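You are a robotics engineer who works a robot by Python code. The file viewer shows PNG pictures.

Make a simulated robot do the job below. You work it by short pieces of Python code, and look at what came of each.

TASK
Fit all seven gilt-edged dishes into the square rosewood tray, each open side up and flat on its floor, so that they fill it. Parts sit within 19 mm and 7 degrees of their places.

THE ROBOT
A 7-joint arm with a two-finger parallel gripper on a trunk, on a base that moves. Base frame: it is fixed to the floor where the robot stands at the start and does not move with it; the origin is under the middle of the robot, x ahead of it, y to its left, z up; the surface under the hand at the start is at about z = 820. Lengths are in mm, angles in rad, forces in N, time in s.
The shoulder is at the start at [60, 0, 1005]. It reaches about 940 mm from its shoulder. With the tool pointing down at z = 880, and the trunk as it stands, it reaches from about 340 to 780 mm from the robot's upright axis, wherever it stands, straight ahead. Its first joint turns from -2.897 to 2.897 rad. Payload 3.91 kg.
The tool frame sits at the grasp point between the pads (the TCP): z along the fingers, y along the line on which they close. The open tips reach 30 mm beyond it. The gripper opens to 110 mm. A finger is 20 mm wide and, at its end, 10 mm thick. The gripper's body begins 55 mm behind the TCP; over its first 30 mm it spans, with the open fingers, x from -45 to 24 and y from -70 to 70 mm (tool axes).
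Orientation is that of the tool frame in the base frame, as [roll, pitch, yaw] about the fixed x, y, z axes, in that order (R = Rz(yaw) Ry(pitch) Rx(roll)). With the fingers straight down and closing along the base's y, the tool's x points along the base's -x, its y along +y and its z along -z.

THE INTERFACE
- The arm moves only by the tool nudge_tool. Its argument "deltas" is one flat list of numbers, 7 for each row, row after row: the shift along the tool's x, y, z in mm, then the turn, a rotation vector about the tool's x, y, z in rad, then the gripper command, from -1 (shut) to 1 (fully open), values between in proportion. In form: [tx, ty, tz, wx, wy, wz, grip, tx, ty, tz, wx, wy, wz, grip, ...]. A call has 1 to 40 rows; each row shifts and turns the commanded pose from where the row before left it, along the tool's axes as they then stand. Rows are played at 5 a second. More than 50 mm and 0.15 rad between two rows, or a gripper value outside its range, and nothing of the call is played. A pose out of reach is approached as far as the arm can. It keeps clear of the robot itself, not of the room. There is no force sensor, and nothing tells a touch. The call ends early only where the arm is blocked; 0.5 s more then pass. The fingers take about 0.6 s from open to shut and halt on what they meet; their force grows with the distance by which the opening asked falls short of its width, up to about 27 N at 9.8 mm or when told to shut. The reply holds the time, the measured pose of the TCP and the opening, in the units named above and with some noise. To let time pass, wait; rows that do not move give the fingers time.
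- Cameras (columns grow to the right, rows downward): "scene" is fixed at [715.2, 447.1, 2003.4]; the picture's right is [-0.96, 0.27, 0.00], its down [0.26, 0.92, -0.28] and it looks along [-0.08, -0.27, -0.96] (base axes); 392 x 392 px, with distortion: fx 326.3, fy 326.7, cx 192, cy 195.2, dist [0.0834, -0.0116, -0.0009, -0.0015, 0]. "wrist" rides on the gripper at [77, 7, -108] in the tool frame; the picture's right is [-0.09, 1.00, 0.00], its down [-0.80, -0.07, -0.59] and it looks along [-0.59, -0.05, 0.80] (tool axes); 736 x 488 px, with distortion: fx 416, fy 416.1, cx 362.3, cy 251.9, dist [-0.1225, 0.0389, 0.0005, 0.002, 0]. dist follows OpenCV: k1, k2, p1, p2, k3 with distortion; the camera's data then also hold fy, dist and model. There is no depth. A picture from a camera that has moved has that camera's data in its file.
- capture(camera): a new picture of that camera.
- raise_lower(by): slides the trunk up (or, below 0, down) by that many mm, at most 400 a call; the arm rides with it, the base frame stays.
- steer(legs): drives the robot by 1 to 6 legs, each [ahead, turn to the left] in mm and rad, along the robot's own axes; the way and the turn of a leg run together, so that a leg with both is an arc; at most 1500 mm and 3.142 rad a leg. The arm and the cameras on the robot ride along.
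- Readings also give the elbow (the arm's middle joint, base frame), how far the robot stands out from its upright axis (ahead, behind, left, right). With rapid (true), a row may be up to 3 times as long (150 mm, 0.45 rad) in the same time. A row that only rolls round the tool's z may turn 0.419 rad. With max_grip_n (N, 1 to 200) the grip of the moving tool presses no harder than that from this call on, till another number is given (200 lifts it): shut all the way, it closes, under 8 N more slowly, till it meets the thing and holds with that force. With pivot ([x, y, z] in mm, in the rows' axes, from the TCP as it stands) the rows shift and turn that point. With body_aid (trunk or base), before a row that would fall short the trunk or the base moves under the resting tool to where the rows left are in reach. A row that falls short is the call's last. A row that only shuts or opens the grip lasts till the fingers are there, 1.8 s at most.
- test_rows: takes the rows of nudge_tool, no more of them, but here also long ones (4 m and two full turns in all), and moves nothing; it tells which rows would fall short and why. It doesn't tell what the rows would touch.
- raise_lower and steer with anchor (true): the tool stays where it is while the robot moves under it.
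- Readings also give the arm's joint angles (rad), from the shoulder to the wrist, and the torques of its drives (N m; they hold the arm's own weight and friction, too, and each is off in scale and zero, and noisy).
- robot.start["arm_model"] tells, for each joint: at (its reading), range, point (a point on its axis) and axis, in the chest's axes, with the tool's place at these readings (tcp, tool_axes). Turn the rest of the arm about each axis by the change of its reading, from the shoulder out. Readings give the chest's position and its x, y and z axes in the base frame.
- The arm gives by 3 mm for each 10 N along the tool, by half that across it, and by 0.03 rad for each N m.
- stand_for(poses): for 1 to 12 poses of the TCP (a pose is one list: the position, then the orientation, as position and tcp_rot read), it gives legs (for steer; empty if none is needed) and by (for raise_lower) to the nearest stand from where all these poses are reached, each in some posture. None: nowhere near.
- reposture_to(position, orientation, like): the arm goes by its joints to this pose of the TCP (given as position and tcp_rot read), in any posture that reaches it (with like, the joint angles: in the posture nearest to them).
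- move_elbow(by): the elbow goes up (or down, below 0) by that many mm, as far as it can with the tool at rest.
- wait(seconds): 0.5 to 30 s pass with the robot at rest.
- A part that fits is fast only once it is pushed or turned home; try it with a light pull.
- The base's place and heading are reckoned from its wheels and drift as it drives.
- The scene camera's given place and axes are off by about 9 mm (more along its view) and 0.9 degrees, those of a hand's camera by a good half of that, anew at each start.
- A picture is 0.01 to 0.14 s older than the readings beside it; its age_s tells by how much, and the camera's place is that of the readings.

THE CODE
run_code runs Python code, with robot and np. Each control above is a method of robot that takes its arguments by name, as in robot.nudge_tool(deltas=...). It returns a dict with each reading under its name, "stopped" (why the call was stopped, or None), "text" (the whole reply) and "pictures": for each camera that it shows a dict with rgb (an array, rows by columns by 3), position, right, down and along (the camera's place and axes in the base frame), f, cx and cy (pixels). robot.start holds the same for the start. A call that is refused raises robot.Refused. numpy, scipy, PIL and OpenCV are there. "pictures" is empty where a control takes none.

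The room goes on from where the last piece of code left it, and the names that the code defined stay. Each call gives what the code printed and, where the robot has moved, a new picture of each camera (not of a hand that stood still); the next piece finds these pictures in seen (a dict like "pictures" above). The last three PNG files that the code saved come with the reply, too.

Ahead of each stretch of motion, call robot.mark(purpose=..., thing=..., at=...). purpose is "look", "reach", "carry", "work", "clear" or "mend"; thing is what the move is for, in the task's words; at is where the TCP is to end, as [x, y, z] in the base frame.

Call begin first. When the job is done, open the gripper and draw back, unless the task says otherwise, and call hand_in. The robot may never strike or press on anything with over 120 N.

Request:
begin()

```text
The code runs in /workdir/runs/start0.
time: 0.0
position: [458.2, 68.5, 1102.8]
tcp_rot: [3.14, -0.001, 3.14]
width: 110.0
joint angles: [-0.316, 0.059, -0.152, 1.831, 0.009, 1.251, 0.161]
joint torques: [-0.32, -10.83, 0.55, -7.59, 0.01, -0.12, 0.0]
elbow: [117.9, 14.0, 1384.4]
trunk travel left (down, up): [-450.0, 160.0]
robot x, y, heading: [-1.4, 0.0, 0.002]
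stands out: [504.0, 250.0, 258.0, 258.0]
chest position: [-0.8, -0.4, 1004.9]
chest axes: [[1.0, 0.0, 0.0], [0.0, 1.0, -0.0001], [0.0, 0.0001, 1.0]]
at 0 s; pictures: scene, wrist
```

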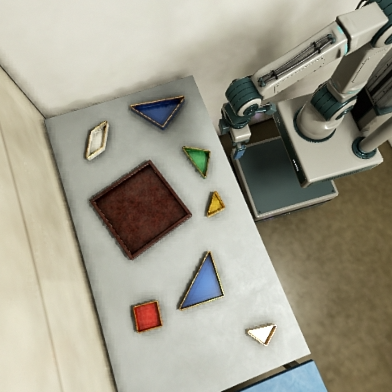

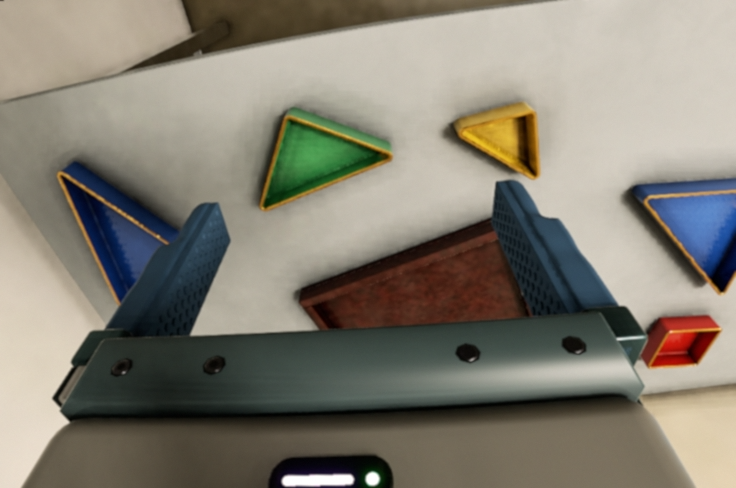

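```python
import numpy as np, cv2
from PIL import Image
st=robot.start
print(st.keys())
for k,v in st.items():
    if k not in('pictures',): print(k,':',v)
for c,p in st['pictures'].items():
    print(c,{k:v for k,v in p.items() if k!='rgb'})
s=st['pictures']['scene']['rgb']
Image.fromarray(s).resize((1568,1568),Image.LANCZOS).save('s0.png')
w=st['pictures']['wrist']['rgb']
Image.fromarray(w).resize((1472,976),Image.LANCZOS).save('w0.png')
```

```text
dict_keys(['stopped', 'text', 'time', 'position', 'tcp_rot', 'width', 'joint angles', 'joint torques', 'elbow', 'trunk travel left (down, up)', 'robot x, y, heading', 'stands out', 'chest position', 'chest axes', 'pictures', 'arm_model'])
stopped : None
text : time: 0.0
position: [458.2, 68.5, 1102.8]
tcp_rot: [3.14, -0.001, 3.14]
width: 110.0
joint angles: [-0.316, 0.059, -0.152, 1.831, 0.009, 1.251, 0.161]
joint torques: [-0.32, -10.83, 0.55, -7.59, 0.01, -0.12, 0.0]
elbow: [117.9, 14.0, 1384.4]
trunk travel left (down, up): [-450.0, 160.0]
robot x, y, heading: [-1.4, 0.0, 0.002]
stands out: [504.0, 250.0, 258.0, 258.0]
chest position: [-0.8, -0.4, 1004.9]
chest axes: [[1.0, 0.0, 0.0], [0.0, 1.0, -0.0001], [0.0, 0.0001, 1.0]]
time : 0.0
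position : [458.2, 68.5, 1102.8]
tcp_rot : [3.14, -0.001, 3.14]
width : 110.0
joint angles : [-0.316, 0.059, -0.152, 1.831, 0.009, 1.251, 0.161]
joint torques : [-0.32, -10.83, 0.55, -7.59, 0.01, -0.12, 0.0]
elbow : [117.9, 14.0, 1384.4]
trunk travel left (down, up) : [-450.0, 160.0]
robot x, y, heading : [-1.4, 0.0, 0.002]
stands out : [504.0, 250.0, 258.0, 258.0]
chest position : [-0.8, -0.4, 1004.9]
chest axes : [[1.0, 0.0, 0.0], [0.0, 1.0, -0.0001], [0.0, 0.0001, 1.0]]
arm_model : {'at': [-0.31538, 0.05969, -0.15132, 1.83068, 0.0096, 1.25192, 0.16144], 'range': [[-2.86234, 2.86234], [-1.46608, 2.05949], [-2.56563, 2.56563], [0.03491, 2.56563], [-2.86234, 2.86234], [-2.00713, 2.00713], [-3.00197, 3.00197]], 'point': [[60.0, -0.1, -159.9], [60.0, -0.1, 0.1], [66.4, 2.0, 113.9], [118.8, 13.1, 377.2], [235.4, 32.4, 377.9], [458.4, 68.7, 303.3], [458.4, 68.7, 233.3]], 'axis': [[0.0, 0.0001, -1.0], [-0.3102, 0.9507, 0.0001], [0.0567, 0.0184, 0.9982], [-0.1635, 0.9865, -0.0089], [0.9373, 0.1525, -0.3135], [-0.1606, 0.987, 0.0002], [0.0, 0.0002, -1.0]], 'slides': [False, False, False, False, False, False, False], 'tcp': [458.4, 68.7, 98.3], 'tool_axes': [[-1.0, 0.0001, 0.0], [0.0001, 1.0, 0.0002], [0.0, 0.0002, -1.0]]}
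scene {'position': array([ 715.2,  447.1, 2003.4]), 'right': array([-0.9638,  0.2668,  0.    ]), 'down': array([ 0.2558,  0.924 , -0.2843]), 'along': array([-0.0758, -0.274 , -0.9587]), 'f': 326.3, 'cx': 192.0, 'cy': 195.2, 'fy': 326.7, 'dist': array([ 0.0834, -0.0116, -0.0009, -0.0015,  0.    ]), 'model': 'radial', 'age_s': 0.065}
wrist {'position': array([ 381.6,   76.4, 1211.3]), 'right': array([8.830e-02, 9.961e-01, 6.000e-04]), 'down': array([ 0.801 , -0.0713,  0.5944]), 'along': array([ 0.5921, -0.052 , -0.8042]), 'f': 416.0, 'cx': 362.3, 'cy': 251.9, 'fy': 416.1, 'dist': array([-0.1225,  0.0389,  0.0005,  0.002 ,  0.    ]), 'model': 'radial', 'age_s': 0.052}
at 0 s; pictures: s0.png, w0.png
```

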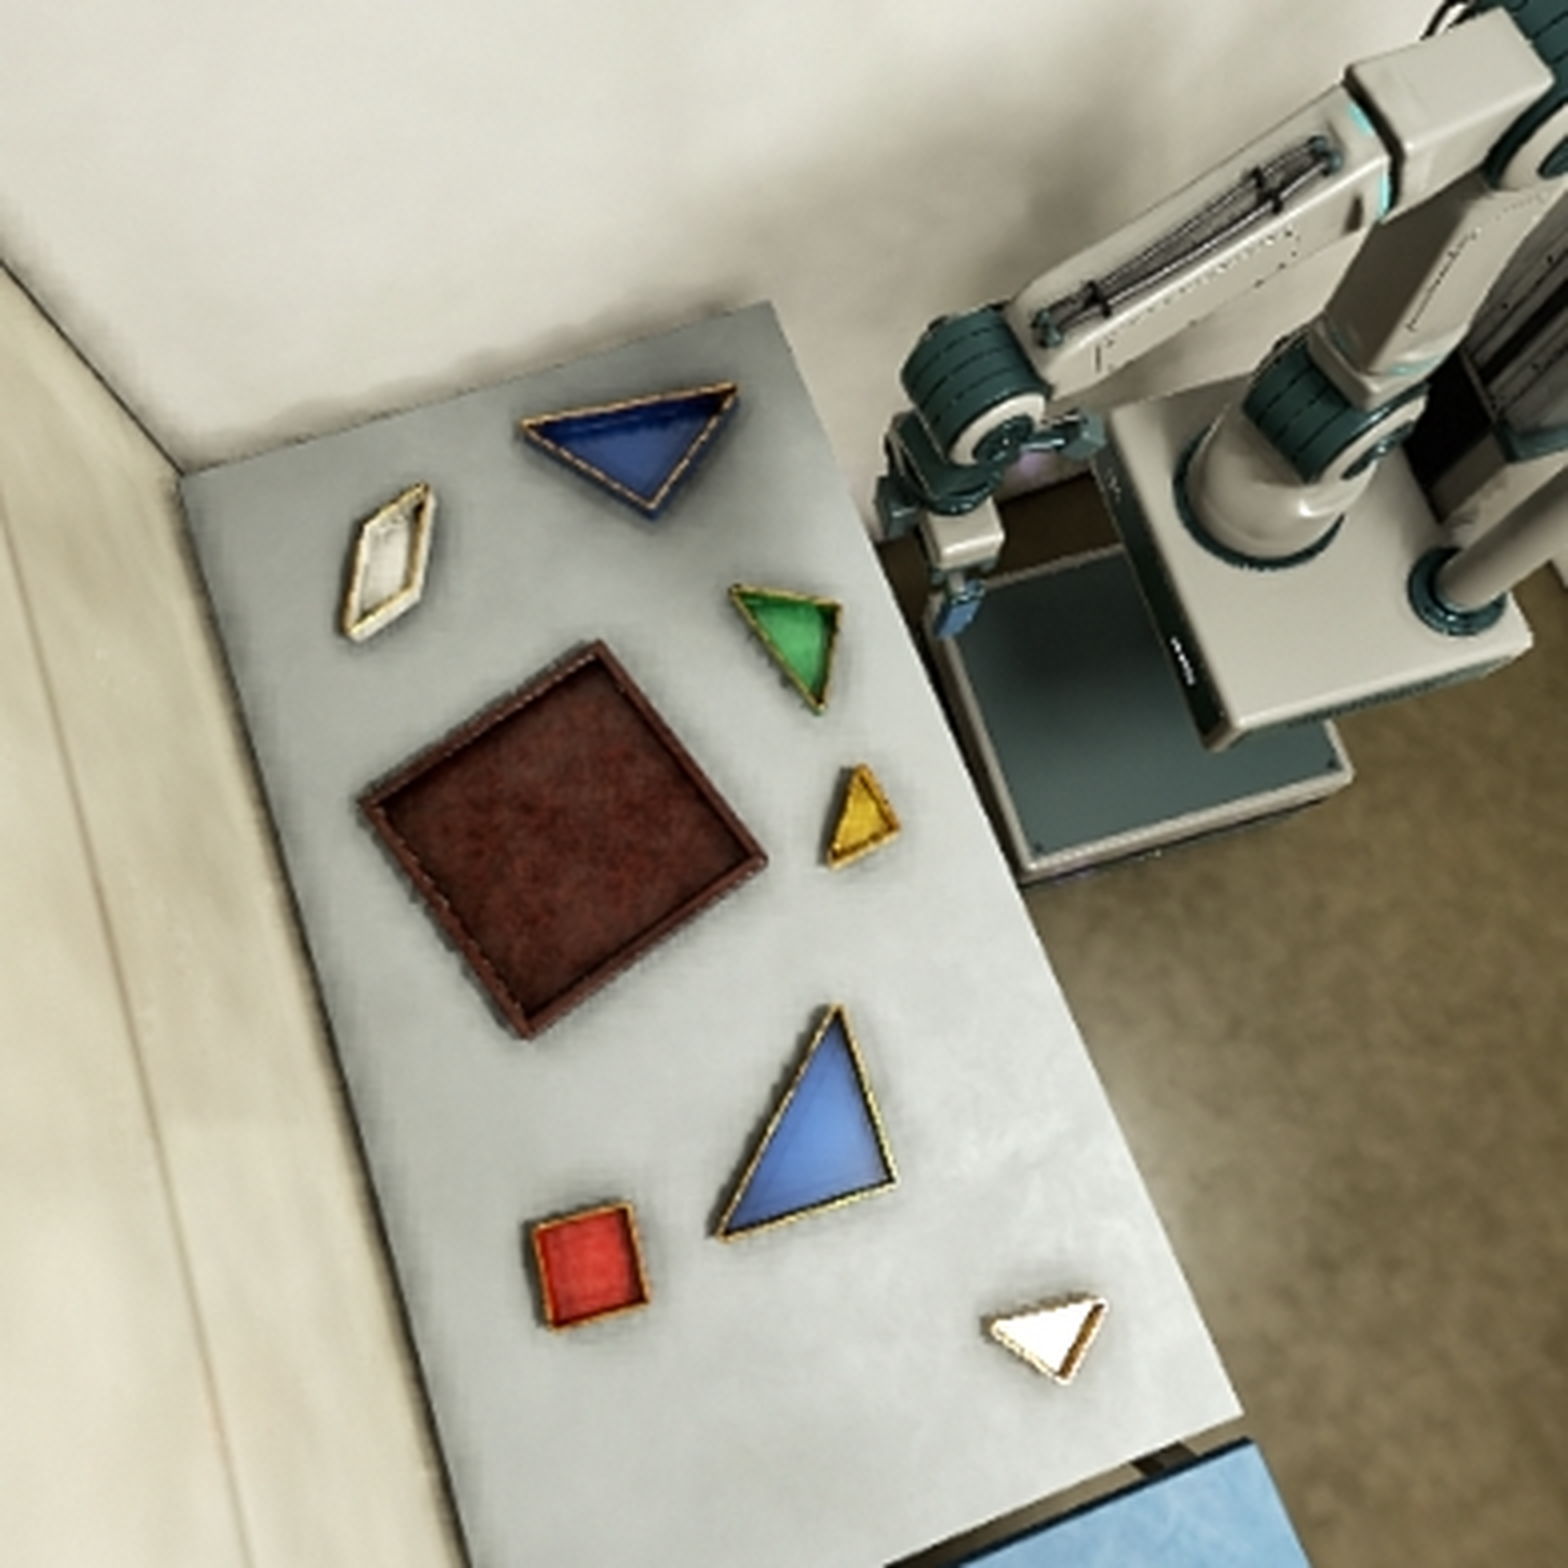

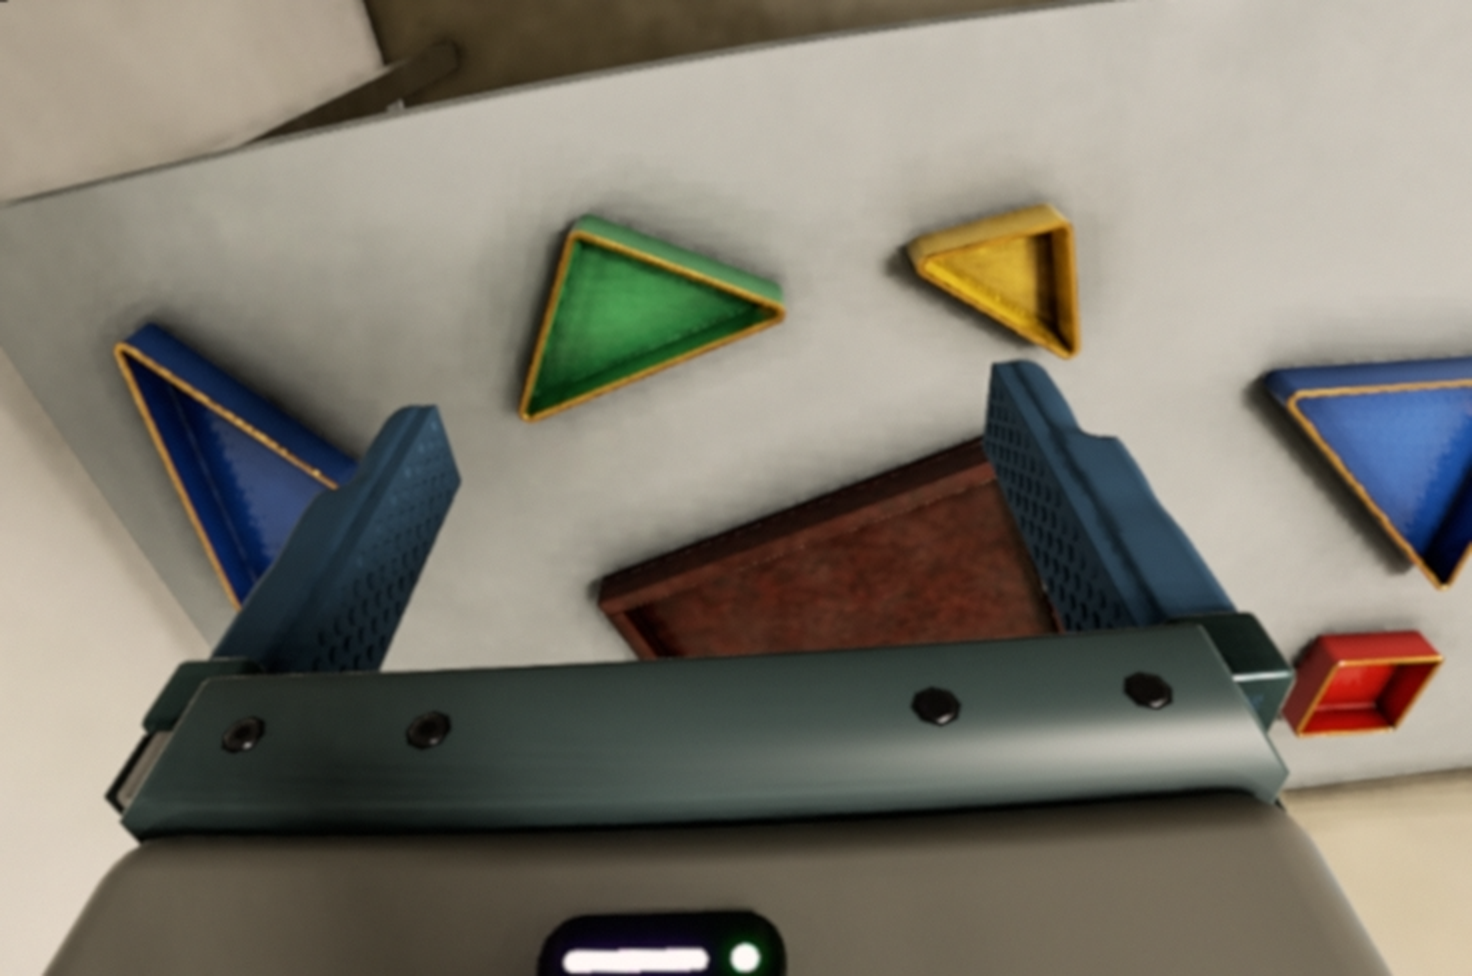

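```python
from scipy.spatial.transform import Rotation as Rot
def Kof(p): return np.array([[p['f'],0,p['cx']],[0,p['fy'],p['cy']],[0,0,1.]])
def Rof(p):
    R=np.array([p['right'],p['down'],p['along']],float)
    U,_,Vt=np.linalg.svd(R); return U@Vt
def proj(p,P):
    P=np.asarray(P,float); sh=P.shape[:-1]
    Q=(P.reshape(-1,3)-p['position'])@Rof(p).T
    x=Q[:,0]/Q[:,2]; y=Q[:,1]/Q[:,2]; k1,k2,p1,p2,k3=p['dist']
    r2=x*x+y*y; f=1+k1*r2+k2*r2*r2+k3*r2**3
    xd=x*f+2*p1*x*y+p2*(r2+2*x*x); yd=y*f+p1*(r2+2*y*y)+2*p2*x*y
    uv=np.stack([xd*p['f']+p['cx'],yd*p['fy']+p['cy']],1)
    uv[(Q[:,2]<=0)|(r2>2.5)]=-1e4
    return uv.reshape(sh+(2,))
def ray(p,uv):
    uv=np.asarray(uv,float).reshape(-1,1,2)
    n=cv2.undistortPointsIter(uv,Kof(p),np.array(p['dist'],float),None,None,(3,50,1e-9)).reshape(-1,2)
    return np.c_[n,np.ones(len(n))]@Rof(p)
def unproj(p,uv,z):
    d=ray(p,uv); t=(z-p['position'][2])/d[:,2]
    return p['position']+d*t[:,None]
def avgcap(cam,n=8):
    ps=[robot.capture(camera=cam)['pictures'][cam] for i in range(n)]
    p=dict(ps[-1]); p['rgb']=np.mean([q['rgb'].astype(np.float32) for q in ps],0)
    for k in ('position','right','down','along'): p[k]=np.mean([q[k] for q in ps],0)
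    return p
def ortho(p,z,x0,x1,y0,y1,s=1.5,grid=50):
    # picture: up=+x, left=+y
    xs=x1-(np.arange(int((x1-x0)*s))+.5)/s; ys=y1-(np.arange(int((y1-y0)*s))+.5)/s
    X,Y=np.meshgrid(xs,ys,indexing='ij')
    uv=proj(p,np.stack([X,Y,np.full_like(X,z)],-1)).astype(np.float32)
    im=cv2.remap(np.asarray(p['rgb'],np.float32),uv[...,0],uv[...,1],cv2.INTER_CUBIC)
    im=np.clip(im,0,255).astype(np.uint8).copy()
    if grid:
        for x in range(int(np.ceil(x0/grid))*grid,int(x1),grid):
            r=int((x1-x)*s); cv2.line(im,(0,r),(12,r),(255,0,0),1); cv2.putText(im,str(x),(14,r+4),0,.4,(255,0,0),1)
        for y in range(int(np.ceil(y0/grid))*grid,int(y1),grid):
            c=int((y1-y)*s); cv2.line(im,(c,0),(c,12),(255,0,0),1); cv2.putText(im,str(y),(c-14,24),0,.4,(255,0,0),1)
        for x in range(int(np.ceil(x0/grid))*grid,int(x1),grid):
            for y in range(int(np.ceil(y0/grid))*grid,int(y1),grid):
                cv2.circle(im,(int((y1-y)*s),int((x1-x)*s)),1,(255,0,255),-1)
    return im
S0=avgcap('scene',10); W0=avgcap('wrist',6)
Image.fromarray(ortho(S0,845,350,1150,-450,700,1.3)).save('a.png')
Image.fromarray(ortho(W0,845,350,1150,-450,700,1.3)).save('b.png')
```

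```text
at 0 s; pictures: a.png, b.png
```

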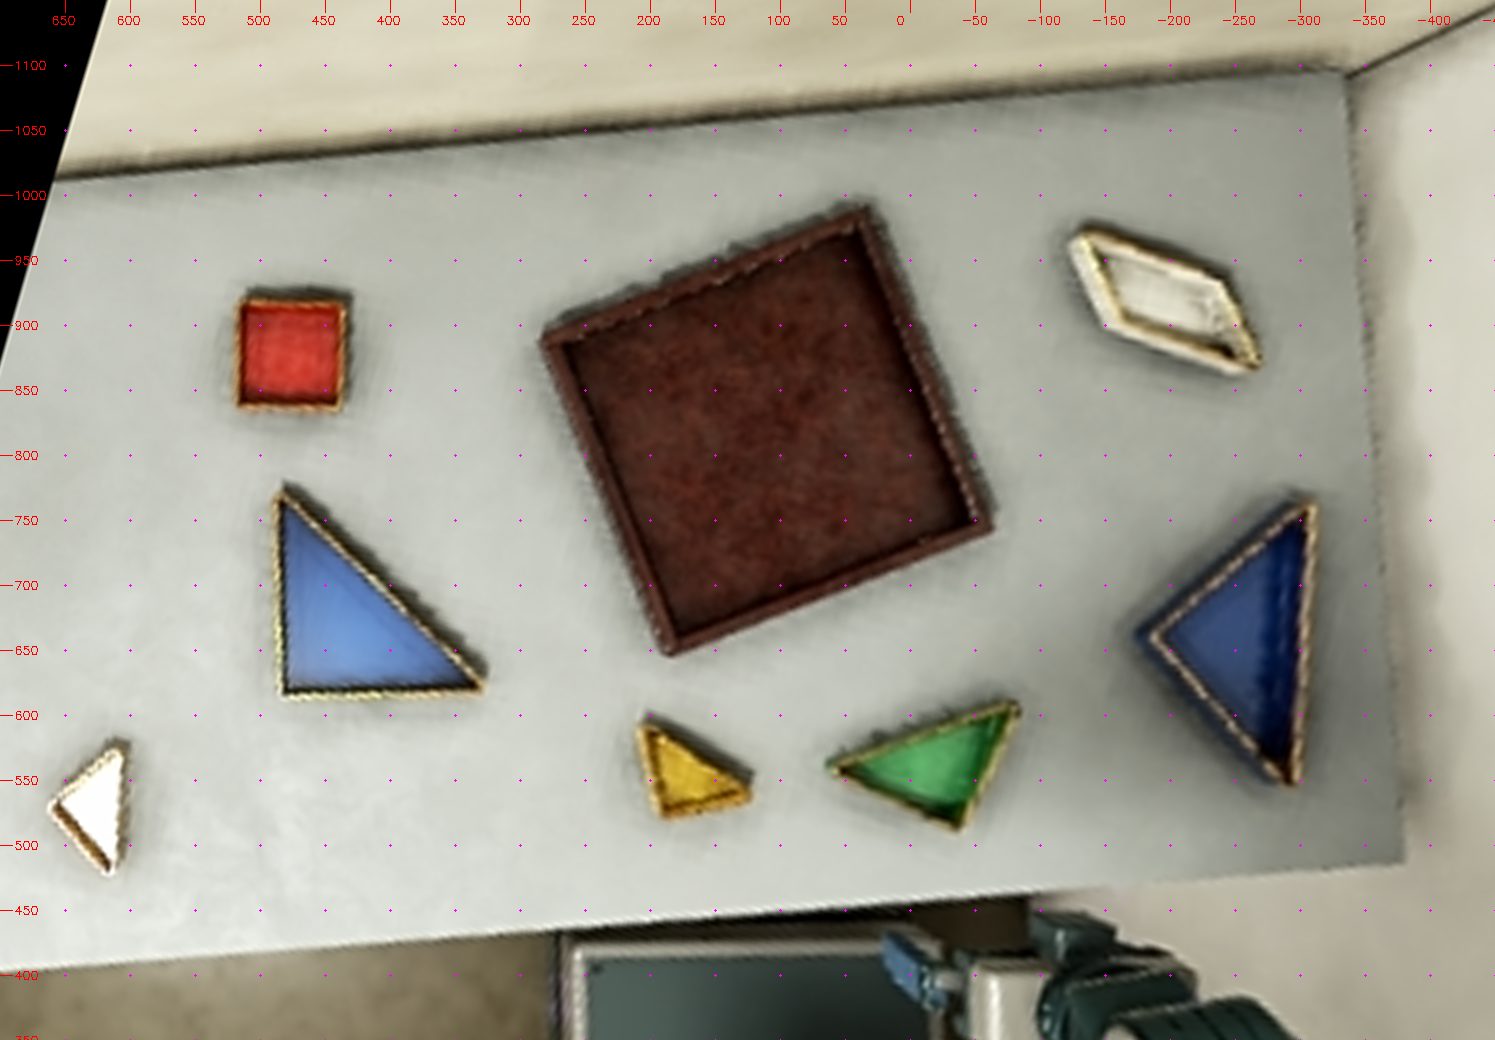

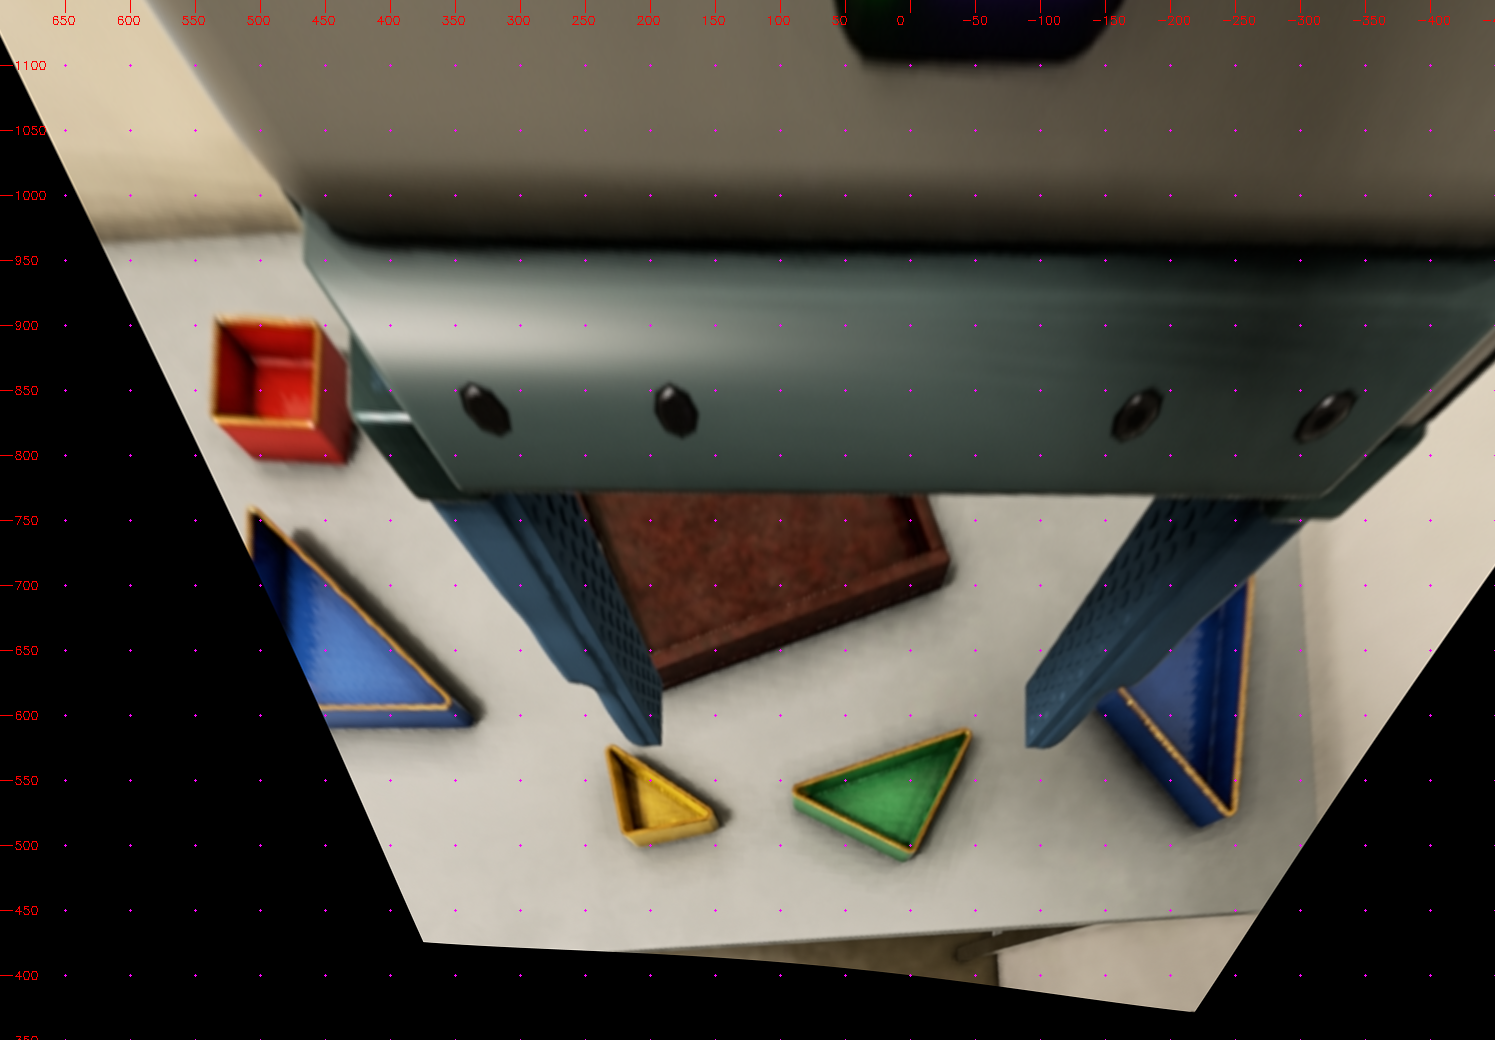

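```python
def crop(p,u0,v0,u1,v1,s=6,gamma=1.0,ticks=20):
    im=np.asarray(p['rgb'],np.float32)
    H=int((v1-v0)*s);Wd=int((u1-u0)*s)
    U,V=np.meshgrid(u0+(np.arange(Wd)+.5)/s,v0+(np.arange(H)+.5)/s)
    o=cv2.remap(im,U.astype(np.float32),V.astype(np.float32),cv2.INTER_CUBIC)
    o=(255*(np.clip(o,0,255)/255)**gamma).astype(np.uint8).copy()
    if ticks:
        for u in range(int(np.ceil(u0/ticks))*ticks,int(u1),ticks):
            c=int((u-u0)*s); cv2.line(o,(c,0),(c,8),(255,0,0),1); cv2.putText(o,str(u),(c-12,20),0,.4,(255,0,0),1)
        for v in range(int(np.ceil(v0/ticks))*ticks,int(v1),ticks):
            r=int((v-v0)*s); cv2.line(o,(0,r),(8,r),(255,0,0),1); cv2.putText(o,str(v),(10,r+4),0,.4,(255,0,0),1)
    return o
Image.fromarray(crop(W0,240,80,560,345,4.5,0.6)).save('a.png')
Image.fromarray(crop(S0,200,40,392,240,7,0.7)).save('b.png')
for z in (800,845):
    print(z,unproj(S0,np.array([(1113,410),(1232,722),(1530,635),(1210,750)])/4-.375,z).round())
for z in (200,250,300,350):
    print(z,unproj(S0,np.array([(935,610),(1030,875),(1352,772)])/4-.375,z).round())
print(unproj(W0,[(224,25),(200,35)],0).round())
print(unproj(W0,[(2,101),(120,73),(300,33),(520,2),(105,330)],820).round())
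```

```text
800 [[ 169. -189.  800.]
 [ 173.  164.  800.]
 [-131.  157.  800.]
 [ 203.  185.  800.]]
845 [[ 190. -165.  845.]
 [ 193.  175.  845.]
 [ -99.  168.  845.]
 [ 223.  195.  845.]]
200 [[ 262. -261.  200.]
 [ 255.  161.  200.]
 [-231.  139.  200.]]
250 [[ 275. -241.  250.]
 [ 268.  169.  250.]
 [-205.  147.  250.]]
300 [[ 287. -222.  300.]
 [ 281.  176.  300.]
 [-179.  156.  300.]]
350 [[ 300. -202.  350.]
 [ 294.  184.  350.]
 [-153.  164.  350.]]
[[ 489. -305.    0.]
 [ 505. -377.    0.]]
[[ 452. -290.  820.]
 [ 443. -156.  820.]
 [ 430.   18.  820.]
 [ 421.  206.  820.]
 [ 776. -331.  820.]]
at 0 s; pictures: a.png, b.png
```

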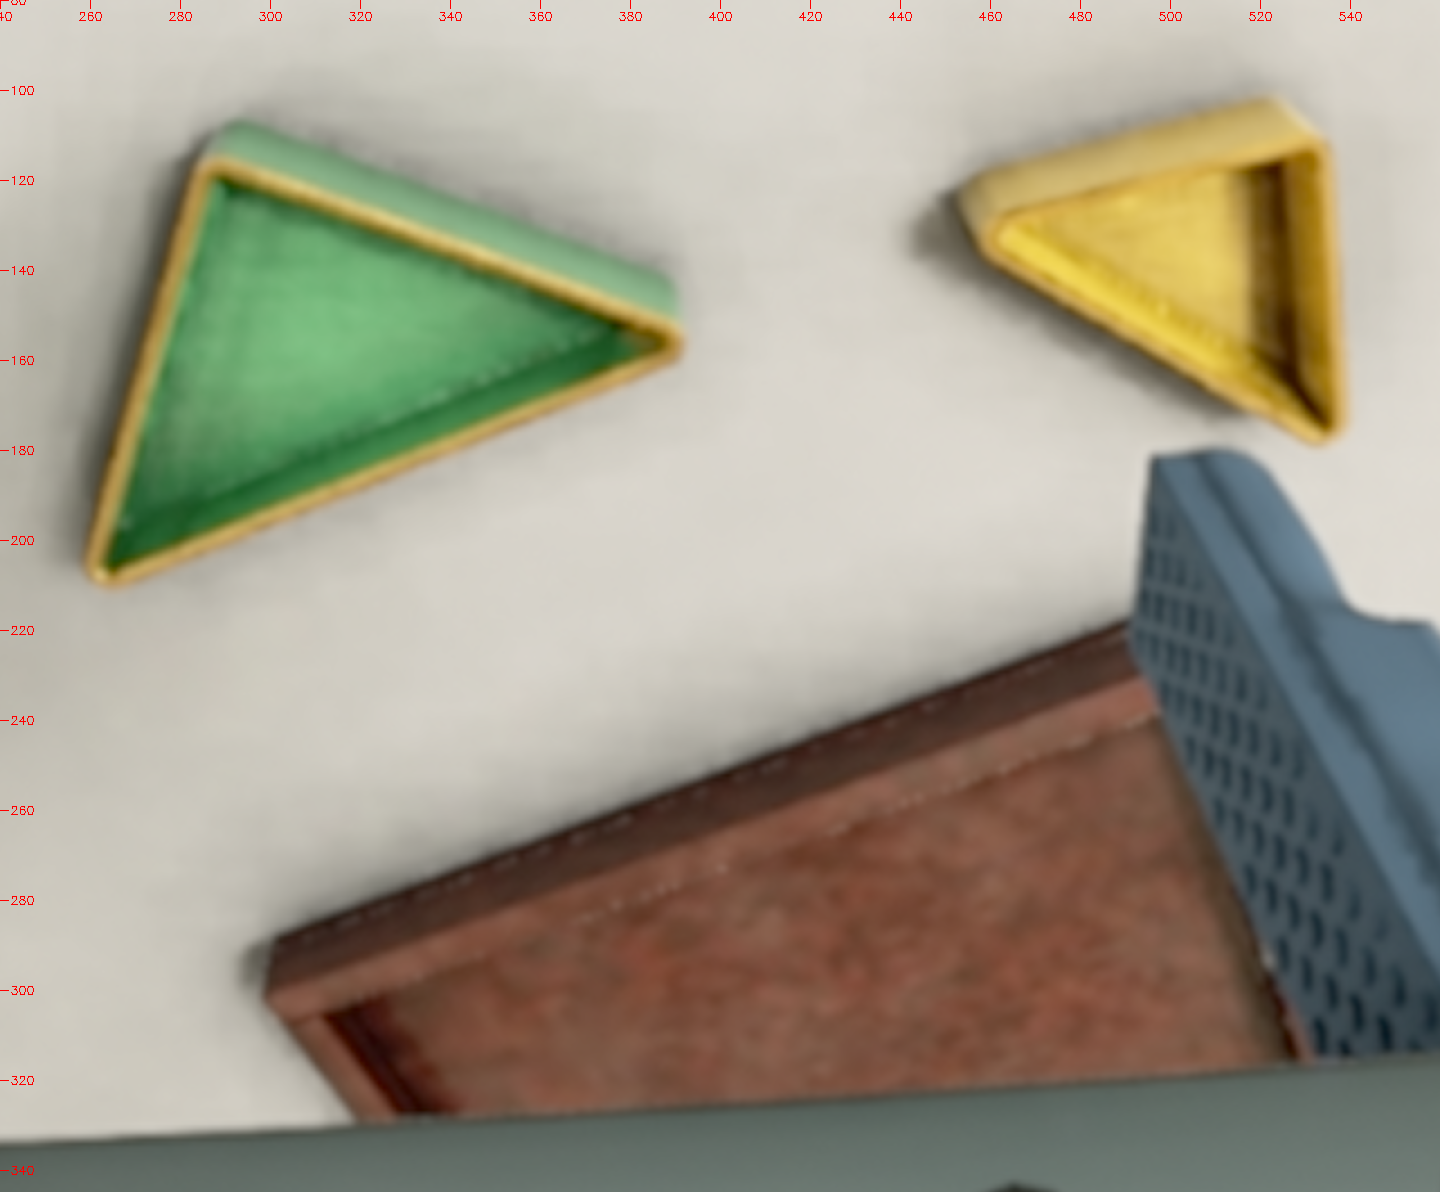

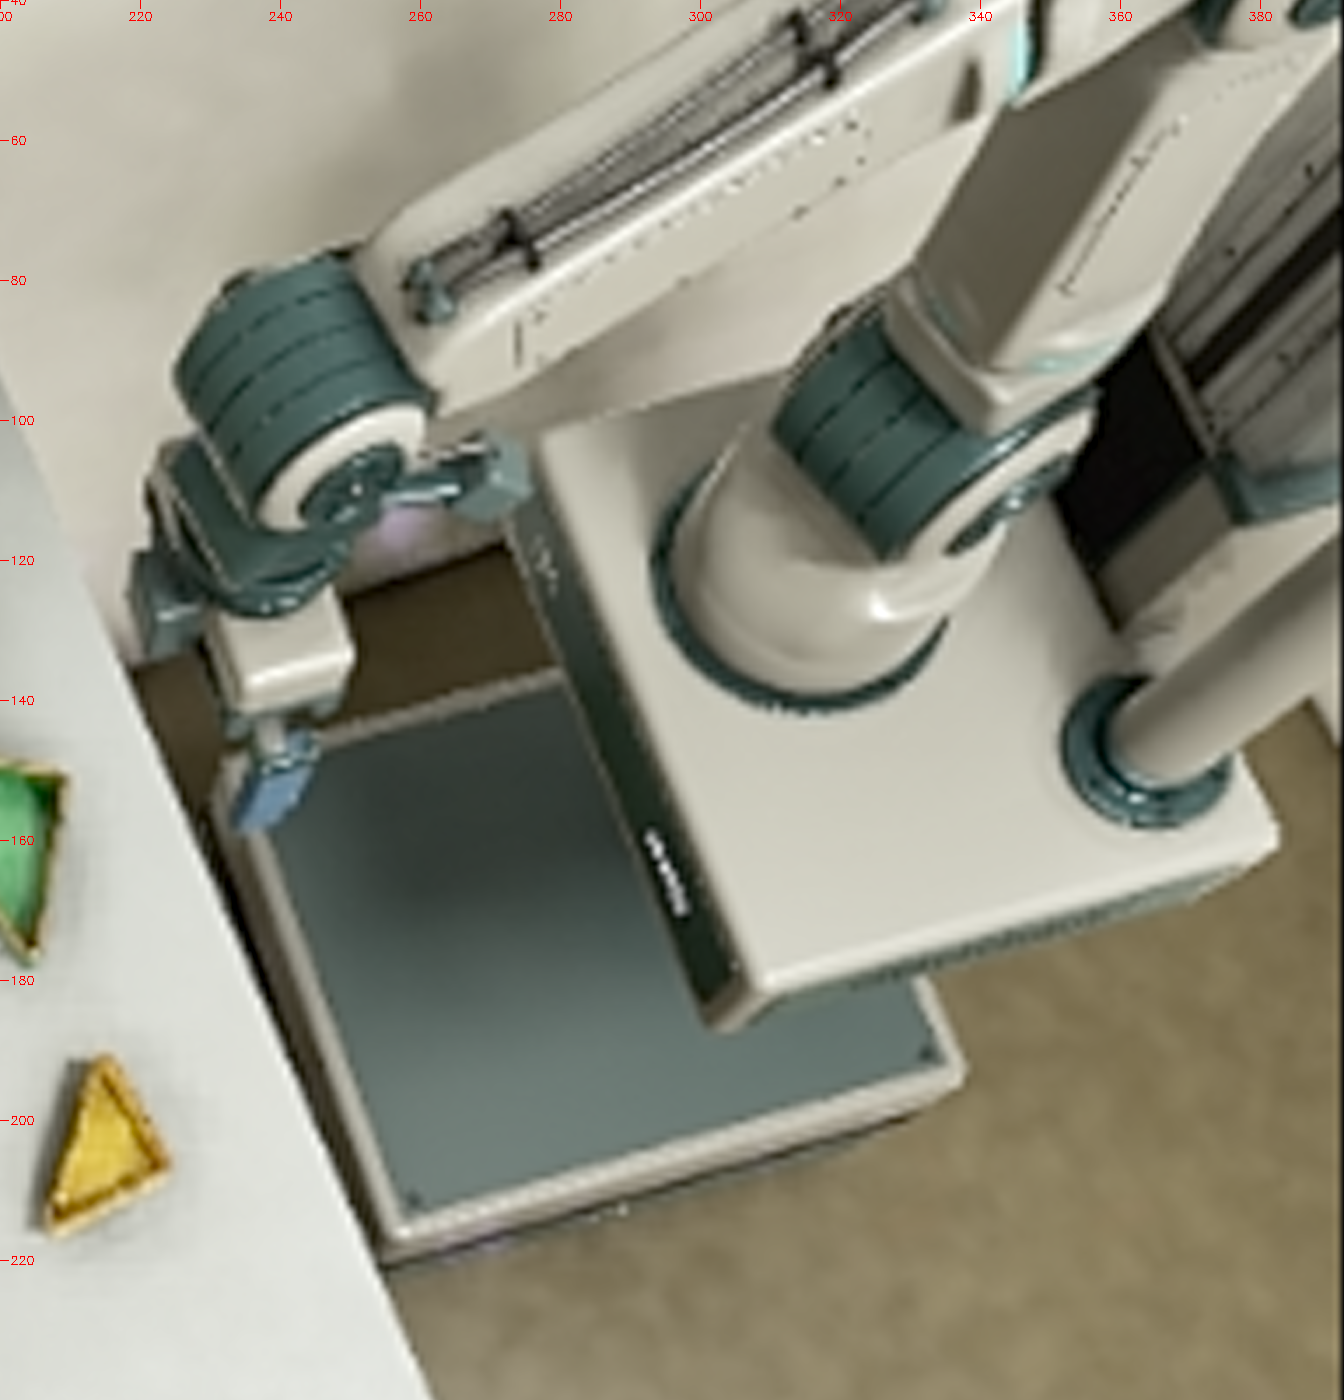

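```python
def height(p,uvb,uvt,zb=820):
    B=unproj(p,[uvb],zb)[0]; d=ray(p,[uvt])[0]
    t=np.dot(B[:2]-p['position'][:2],d[:2])/np.dot(d[:2],d[:2]); T=p['position']+t*d
    return B.round(1),T.round(1)
print('tray',height(W0,(301,289),(299,301)))
print('green',height(W0,(293,106.5),(286,114.5)))
print('yellow',height(W0,(524,101.5),(534,111)))
# line-based heights
def lineh(p,bot,top,zb=820):
    B=unproj(p,bot,zb); t=B[1]-B[0]; n=np.array([-t[1],t[0],0]); n/=np.linalg.norm(n)
    d=ray(p,top); k=((B[0]-p['position'])@n)/(d@n); return (p['position']+d*k[:,None]).round(1)
print(lineh(W0,[(301,289),(489,217.5)],[(330,290.5),(400,265),(490,231)]))
Image.fromarray(crop(W0,620,165,736,380,6,0.7)).save('a.png')
Image.fromarray(crop(W0,0,0,260,340,4,0.6)).save('b.png')
print(robot.stand_for(poses=[[915,-170,870,3.14,0,3.14],[860,490,870,3.14,0,3.14],[520,650,870,3.14,0,3.14],[640,-250,870,3.14,0,3.14],[530,200,870,3.14,0,3.14],[530,20,870,3.14,0,3.14],[920,150,870,3.14,0,3.14]]))
```

```text
tray (array([720.6, -30.8, 820. ]), array([720.7, -30.8, 841.9]))
green (array([493.9,   0.9, 820. ]), array([492.4,  -1.2, 847.7]))
yellow (array([506.8, 219.1, 820. ]), array([506.9, 218.9, 848.2]))
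[[705.3   9.6 843.8]
 [673.6  93.2 844.6]
 [636.5 191.1 843.9]]
{'stopped': None, 'text': 'legs: [[0.0, 0.541], [437.3, 0.0], [0.0, -0.541]]\nby: -200.0', 'legs': [[0.0, 0.541], [437.3, 0.0], [0.0, -0.541]], 'by': -200.0, 'pictures': {}}
at 0 s; pictures: scene, wrist, a.png, b.png
```

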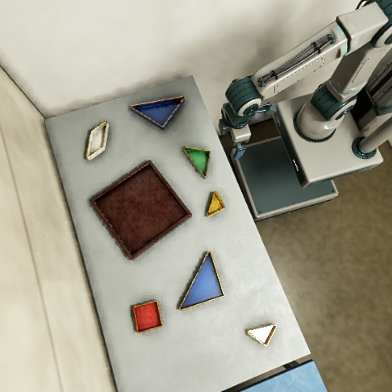

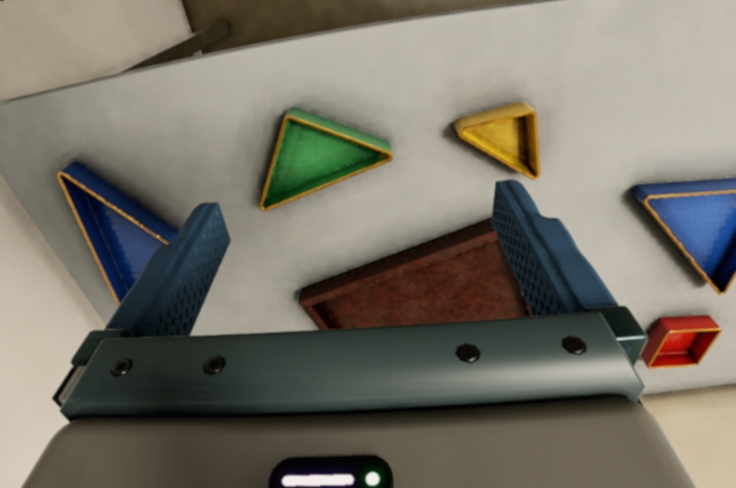

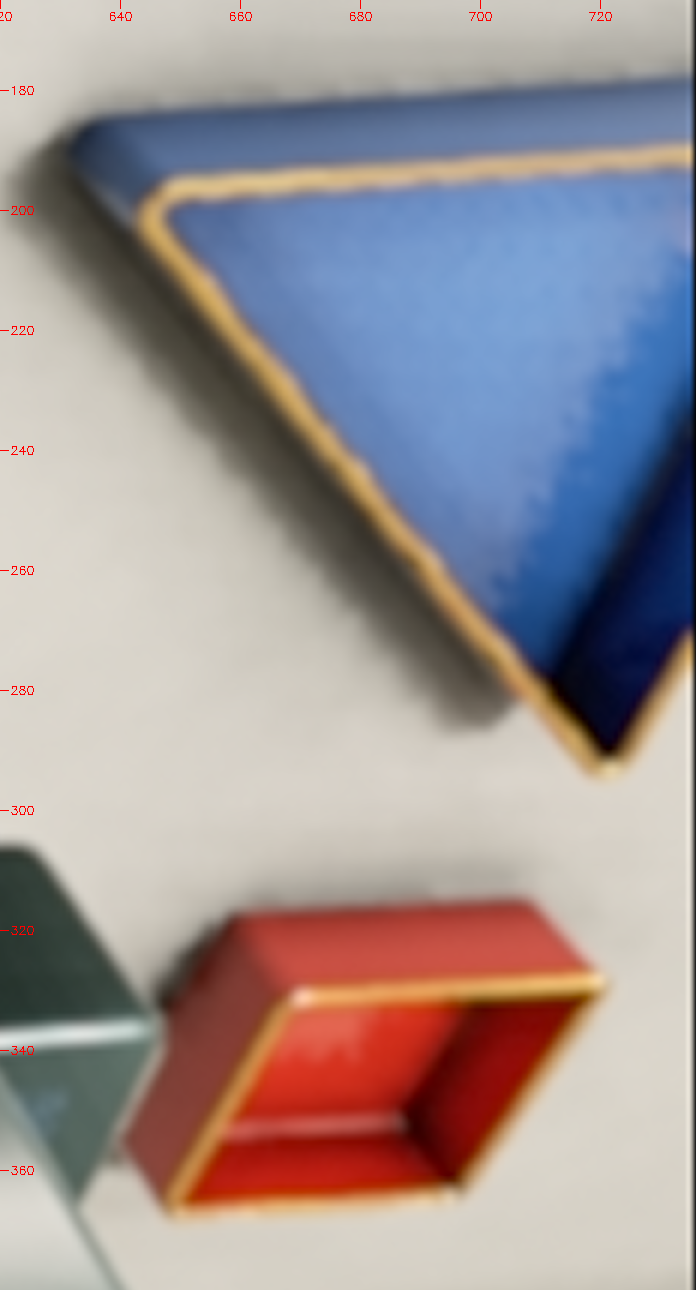

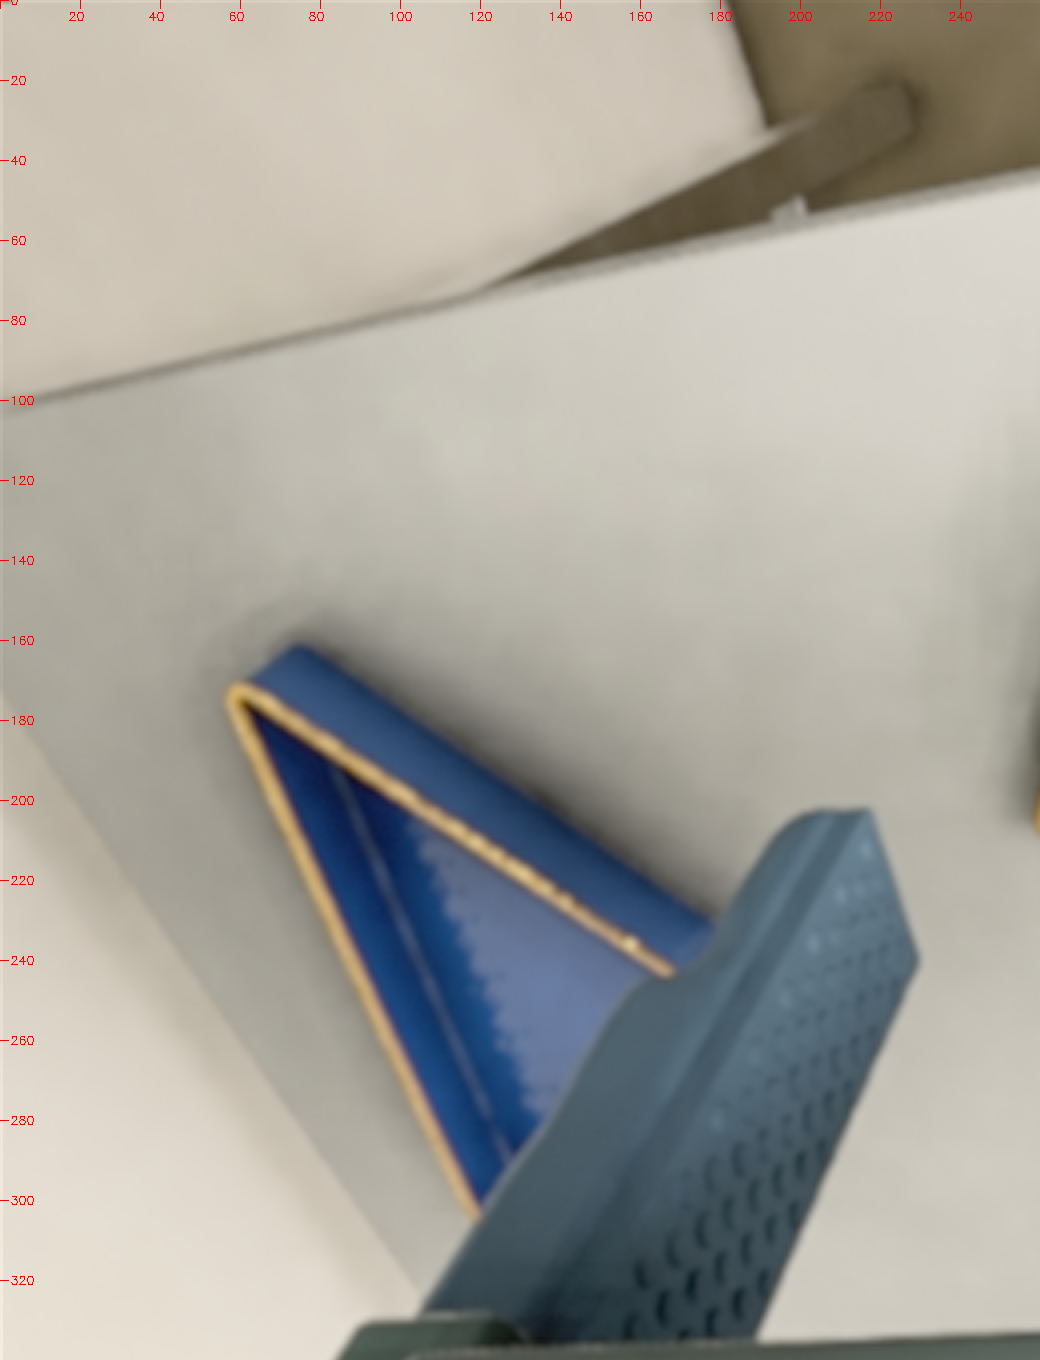

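```python
from scipy.optimize import least_squares
from scipy.ndimage import map_coordinates, gaussian_filter1d
def R2(t): c,s=np.cos(t),np.sin(t); return np.array([[c,-s],[s,c]])
q2=np.sqrt(2)
# shapes as outward normals (ccw) + offsets ; origin=incentre / centre
def shape(kind,sz):
    if kind=='T': ang=np.radians([-90,45,180]); off=[sz[0]]*3      # edge0: leg along +x, edge1: hyp, edge2: leg along y
    if kind=='Q': ang=np.radians([-90,0,90,180]); off=[sz[0]]*4
    if kind=='P': ang=np.radians([-90,45,90,225]); off=[sz[0],sz[1],sz[0],sz[1]]
    return np.c_[np.cos(ang),np.sin(ang)],np.array(off,float)
def verts(N,o):
    n=len(o); return np.array([np.linalg.solve(np.array([N[i-1],N[i]]),[o[i-1],o[i]]) for i in range(n)])  # edge i: v[i]->v[i+1]
def poly(kind,sz,pose,grow=0):
    N,o=shape(kind,sz); return verts(N,o+grow)@R2(pose[2]).T+np.asarray(pose[:2])
def tri_from(v):  # v: right-angle vertex, then ccw
    v=np.array(v,float); l=(np.linalg.norm(v[1]-v[0])+np.linalg.norm(v[2]-v[0]))/2
    h=v[2]-v[1]; th=np.arctan2(h[1],h[0])-np.radians(135); r=l*(1-q2/2)
    c=v.mean(0)-R2(th)@np.array([l/3-r]*2); return [c[0],c[1],th],[r]
KIND=dict(LB='T',DB='T',G='T',Y='T',W='T',R='Q',P='P',tray='Q')
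pose={};size={}
pose['LB'],size['LB']=tri_from([(616,484),(620,323),(777,486)])
pose['DB'],size['DB']=tri_from([(660,-186),(540,-296),(770,-312)])
pose['G'],size['G']=tri_from([(513,-37),(609,-85),(557,64)])
pose['Y'],size['Y']=tri_from([(521,190),(538,118),(597,206)])
pose['W'],size['W']=tri_from([(530,662),(478,614),(583,603)])
pose['R'],size['R']=[878,476,-0.02],[40.]
pose['P'],size['P']=[920,-200,np.radians(70)],[27.,38.]
pose['tray'],size['tray']=[818,110,np.radians(21)],[131.]
def draw(im,x1,y1,s,V,col=(0,255,255)):
    pts=np.c_[(y1-V[:,1])*s-.5,(x1-V[:,0])*s-.5]
    cv2.polylines(im,[np.round(pts*16).astype(np.int32)],True,col,1,cv2.LINE_AA,4)
im=ortho(S0,846,400,1050,-400,700,1.4)
for k in pose: draw(im,1050,700,1.4,poly(KIND[k],size[k],pose[k]))
Image.fromarray(im).save('a.png')
print(size)
```

```text
{'LB': [np.float64(47.164903098903416)], 'DB': [np.float64(48.334481154722056)], 'G': [np.float64(31.852037430026453)], 'Y': [np.float64(22.207995419465462)], 'W': [np.float64(21.978230351691455)], 'R': [40.0], 'P': [27.0, 38.0], 'tray': [131.0]}
at 0 s; pictures: a.png
```

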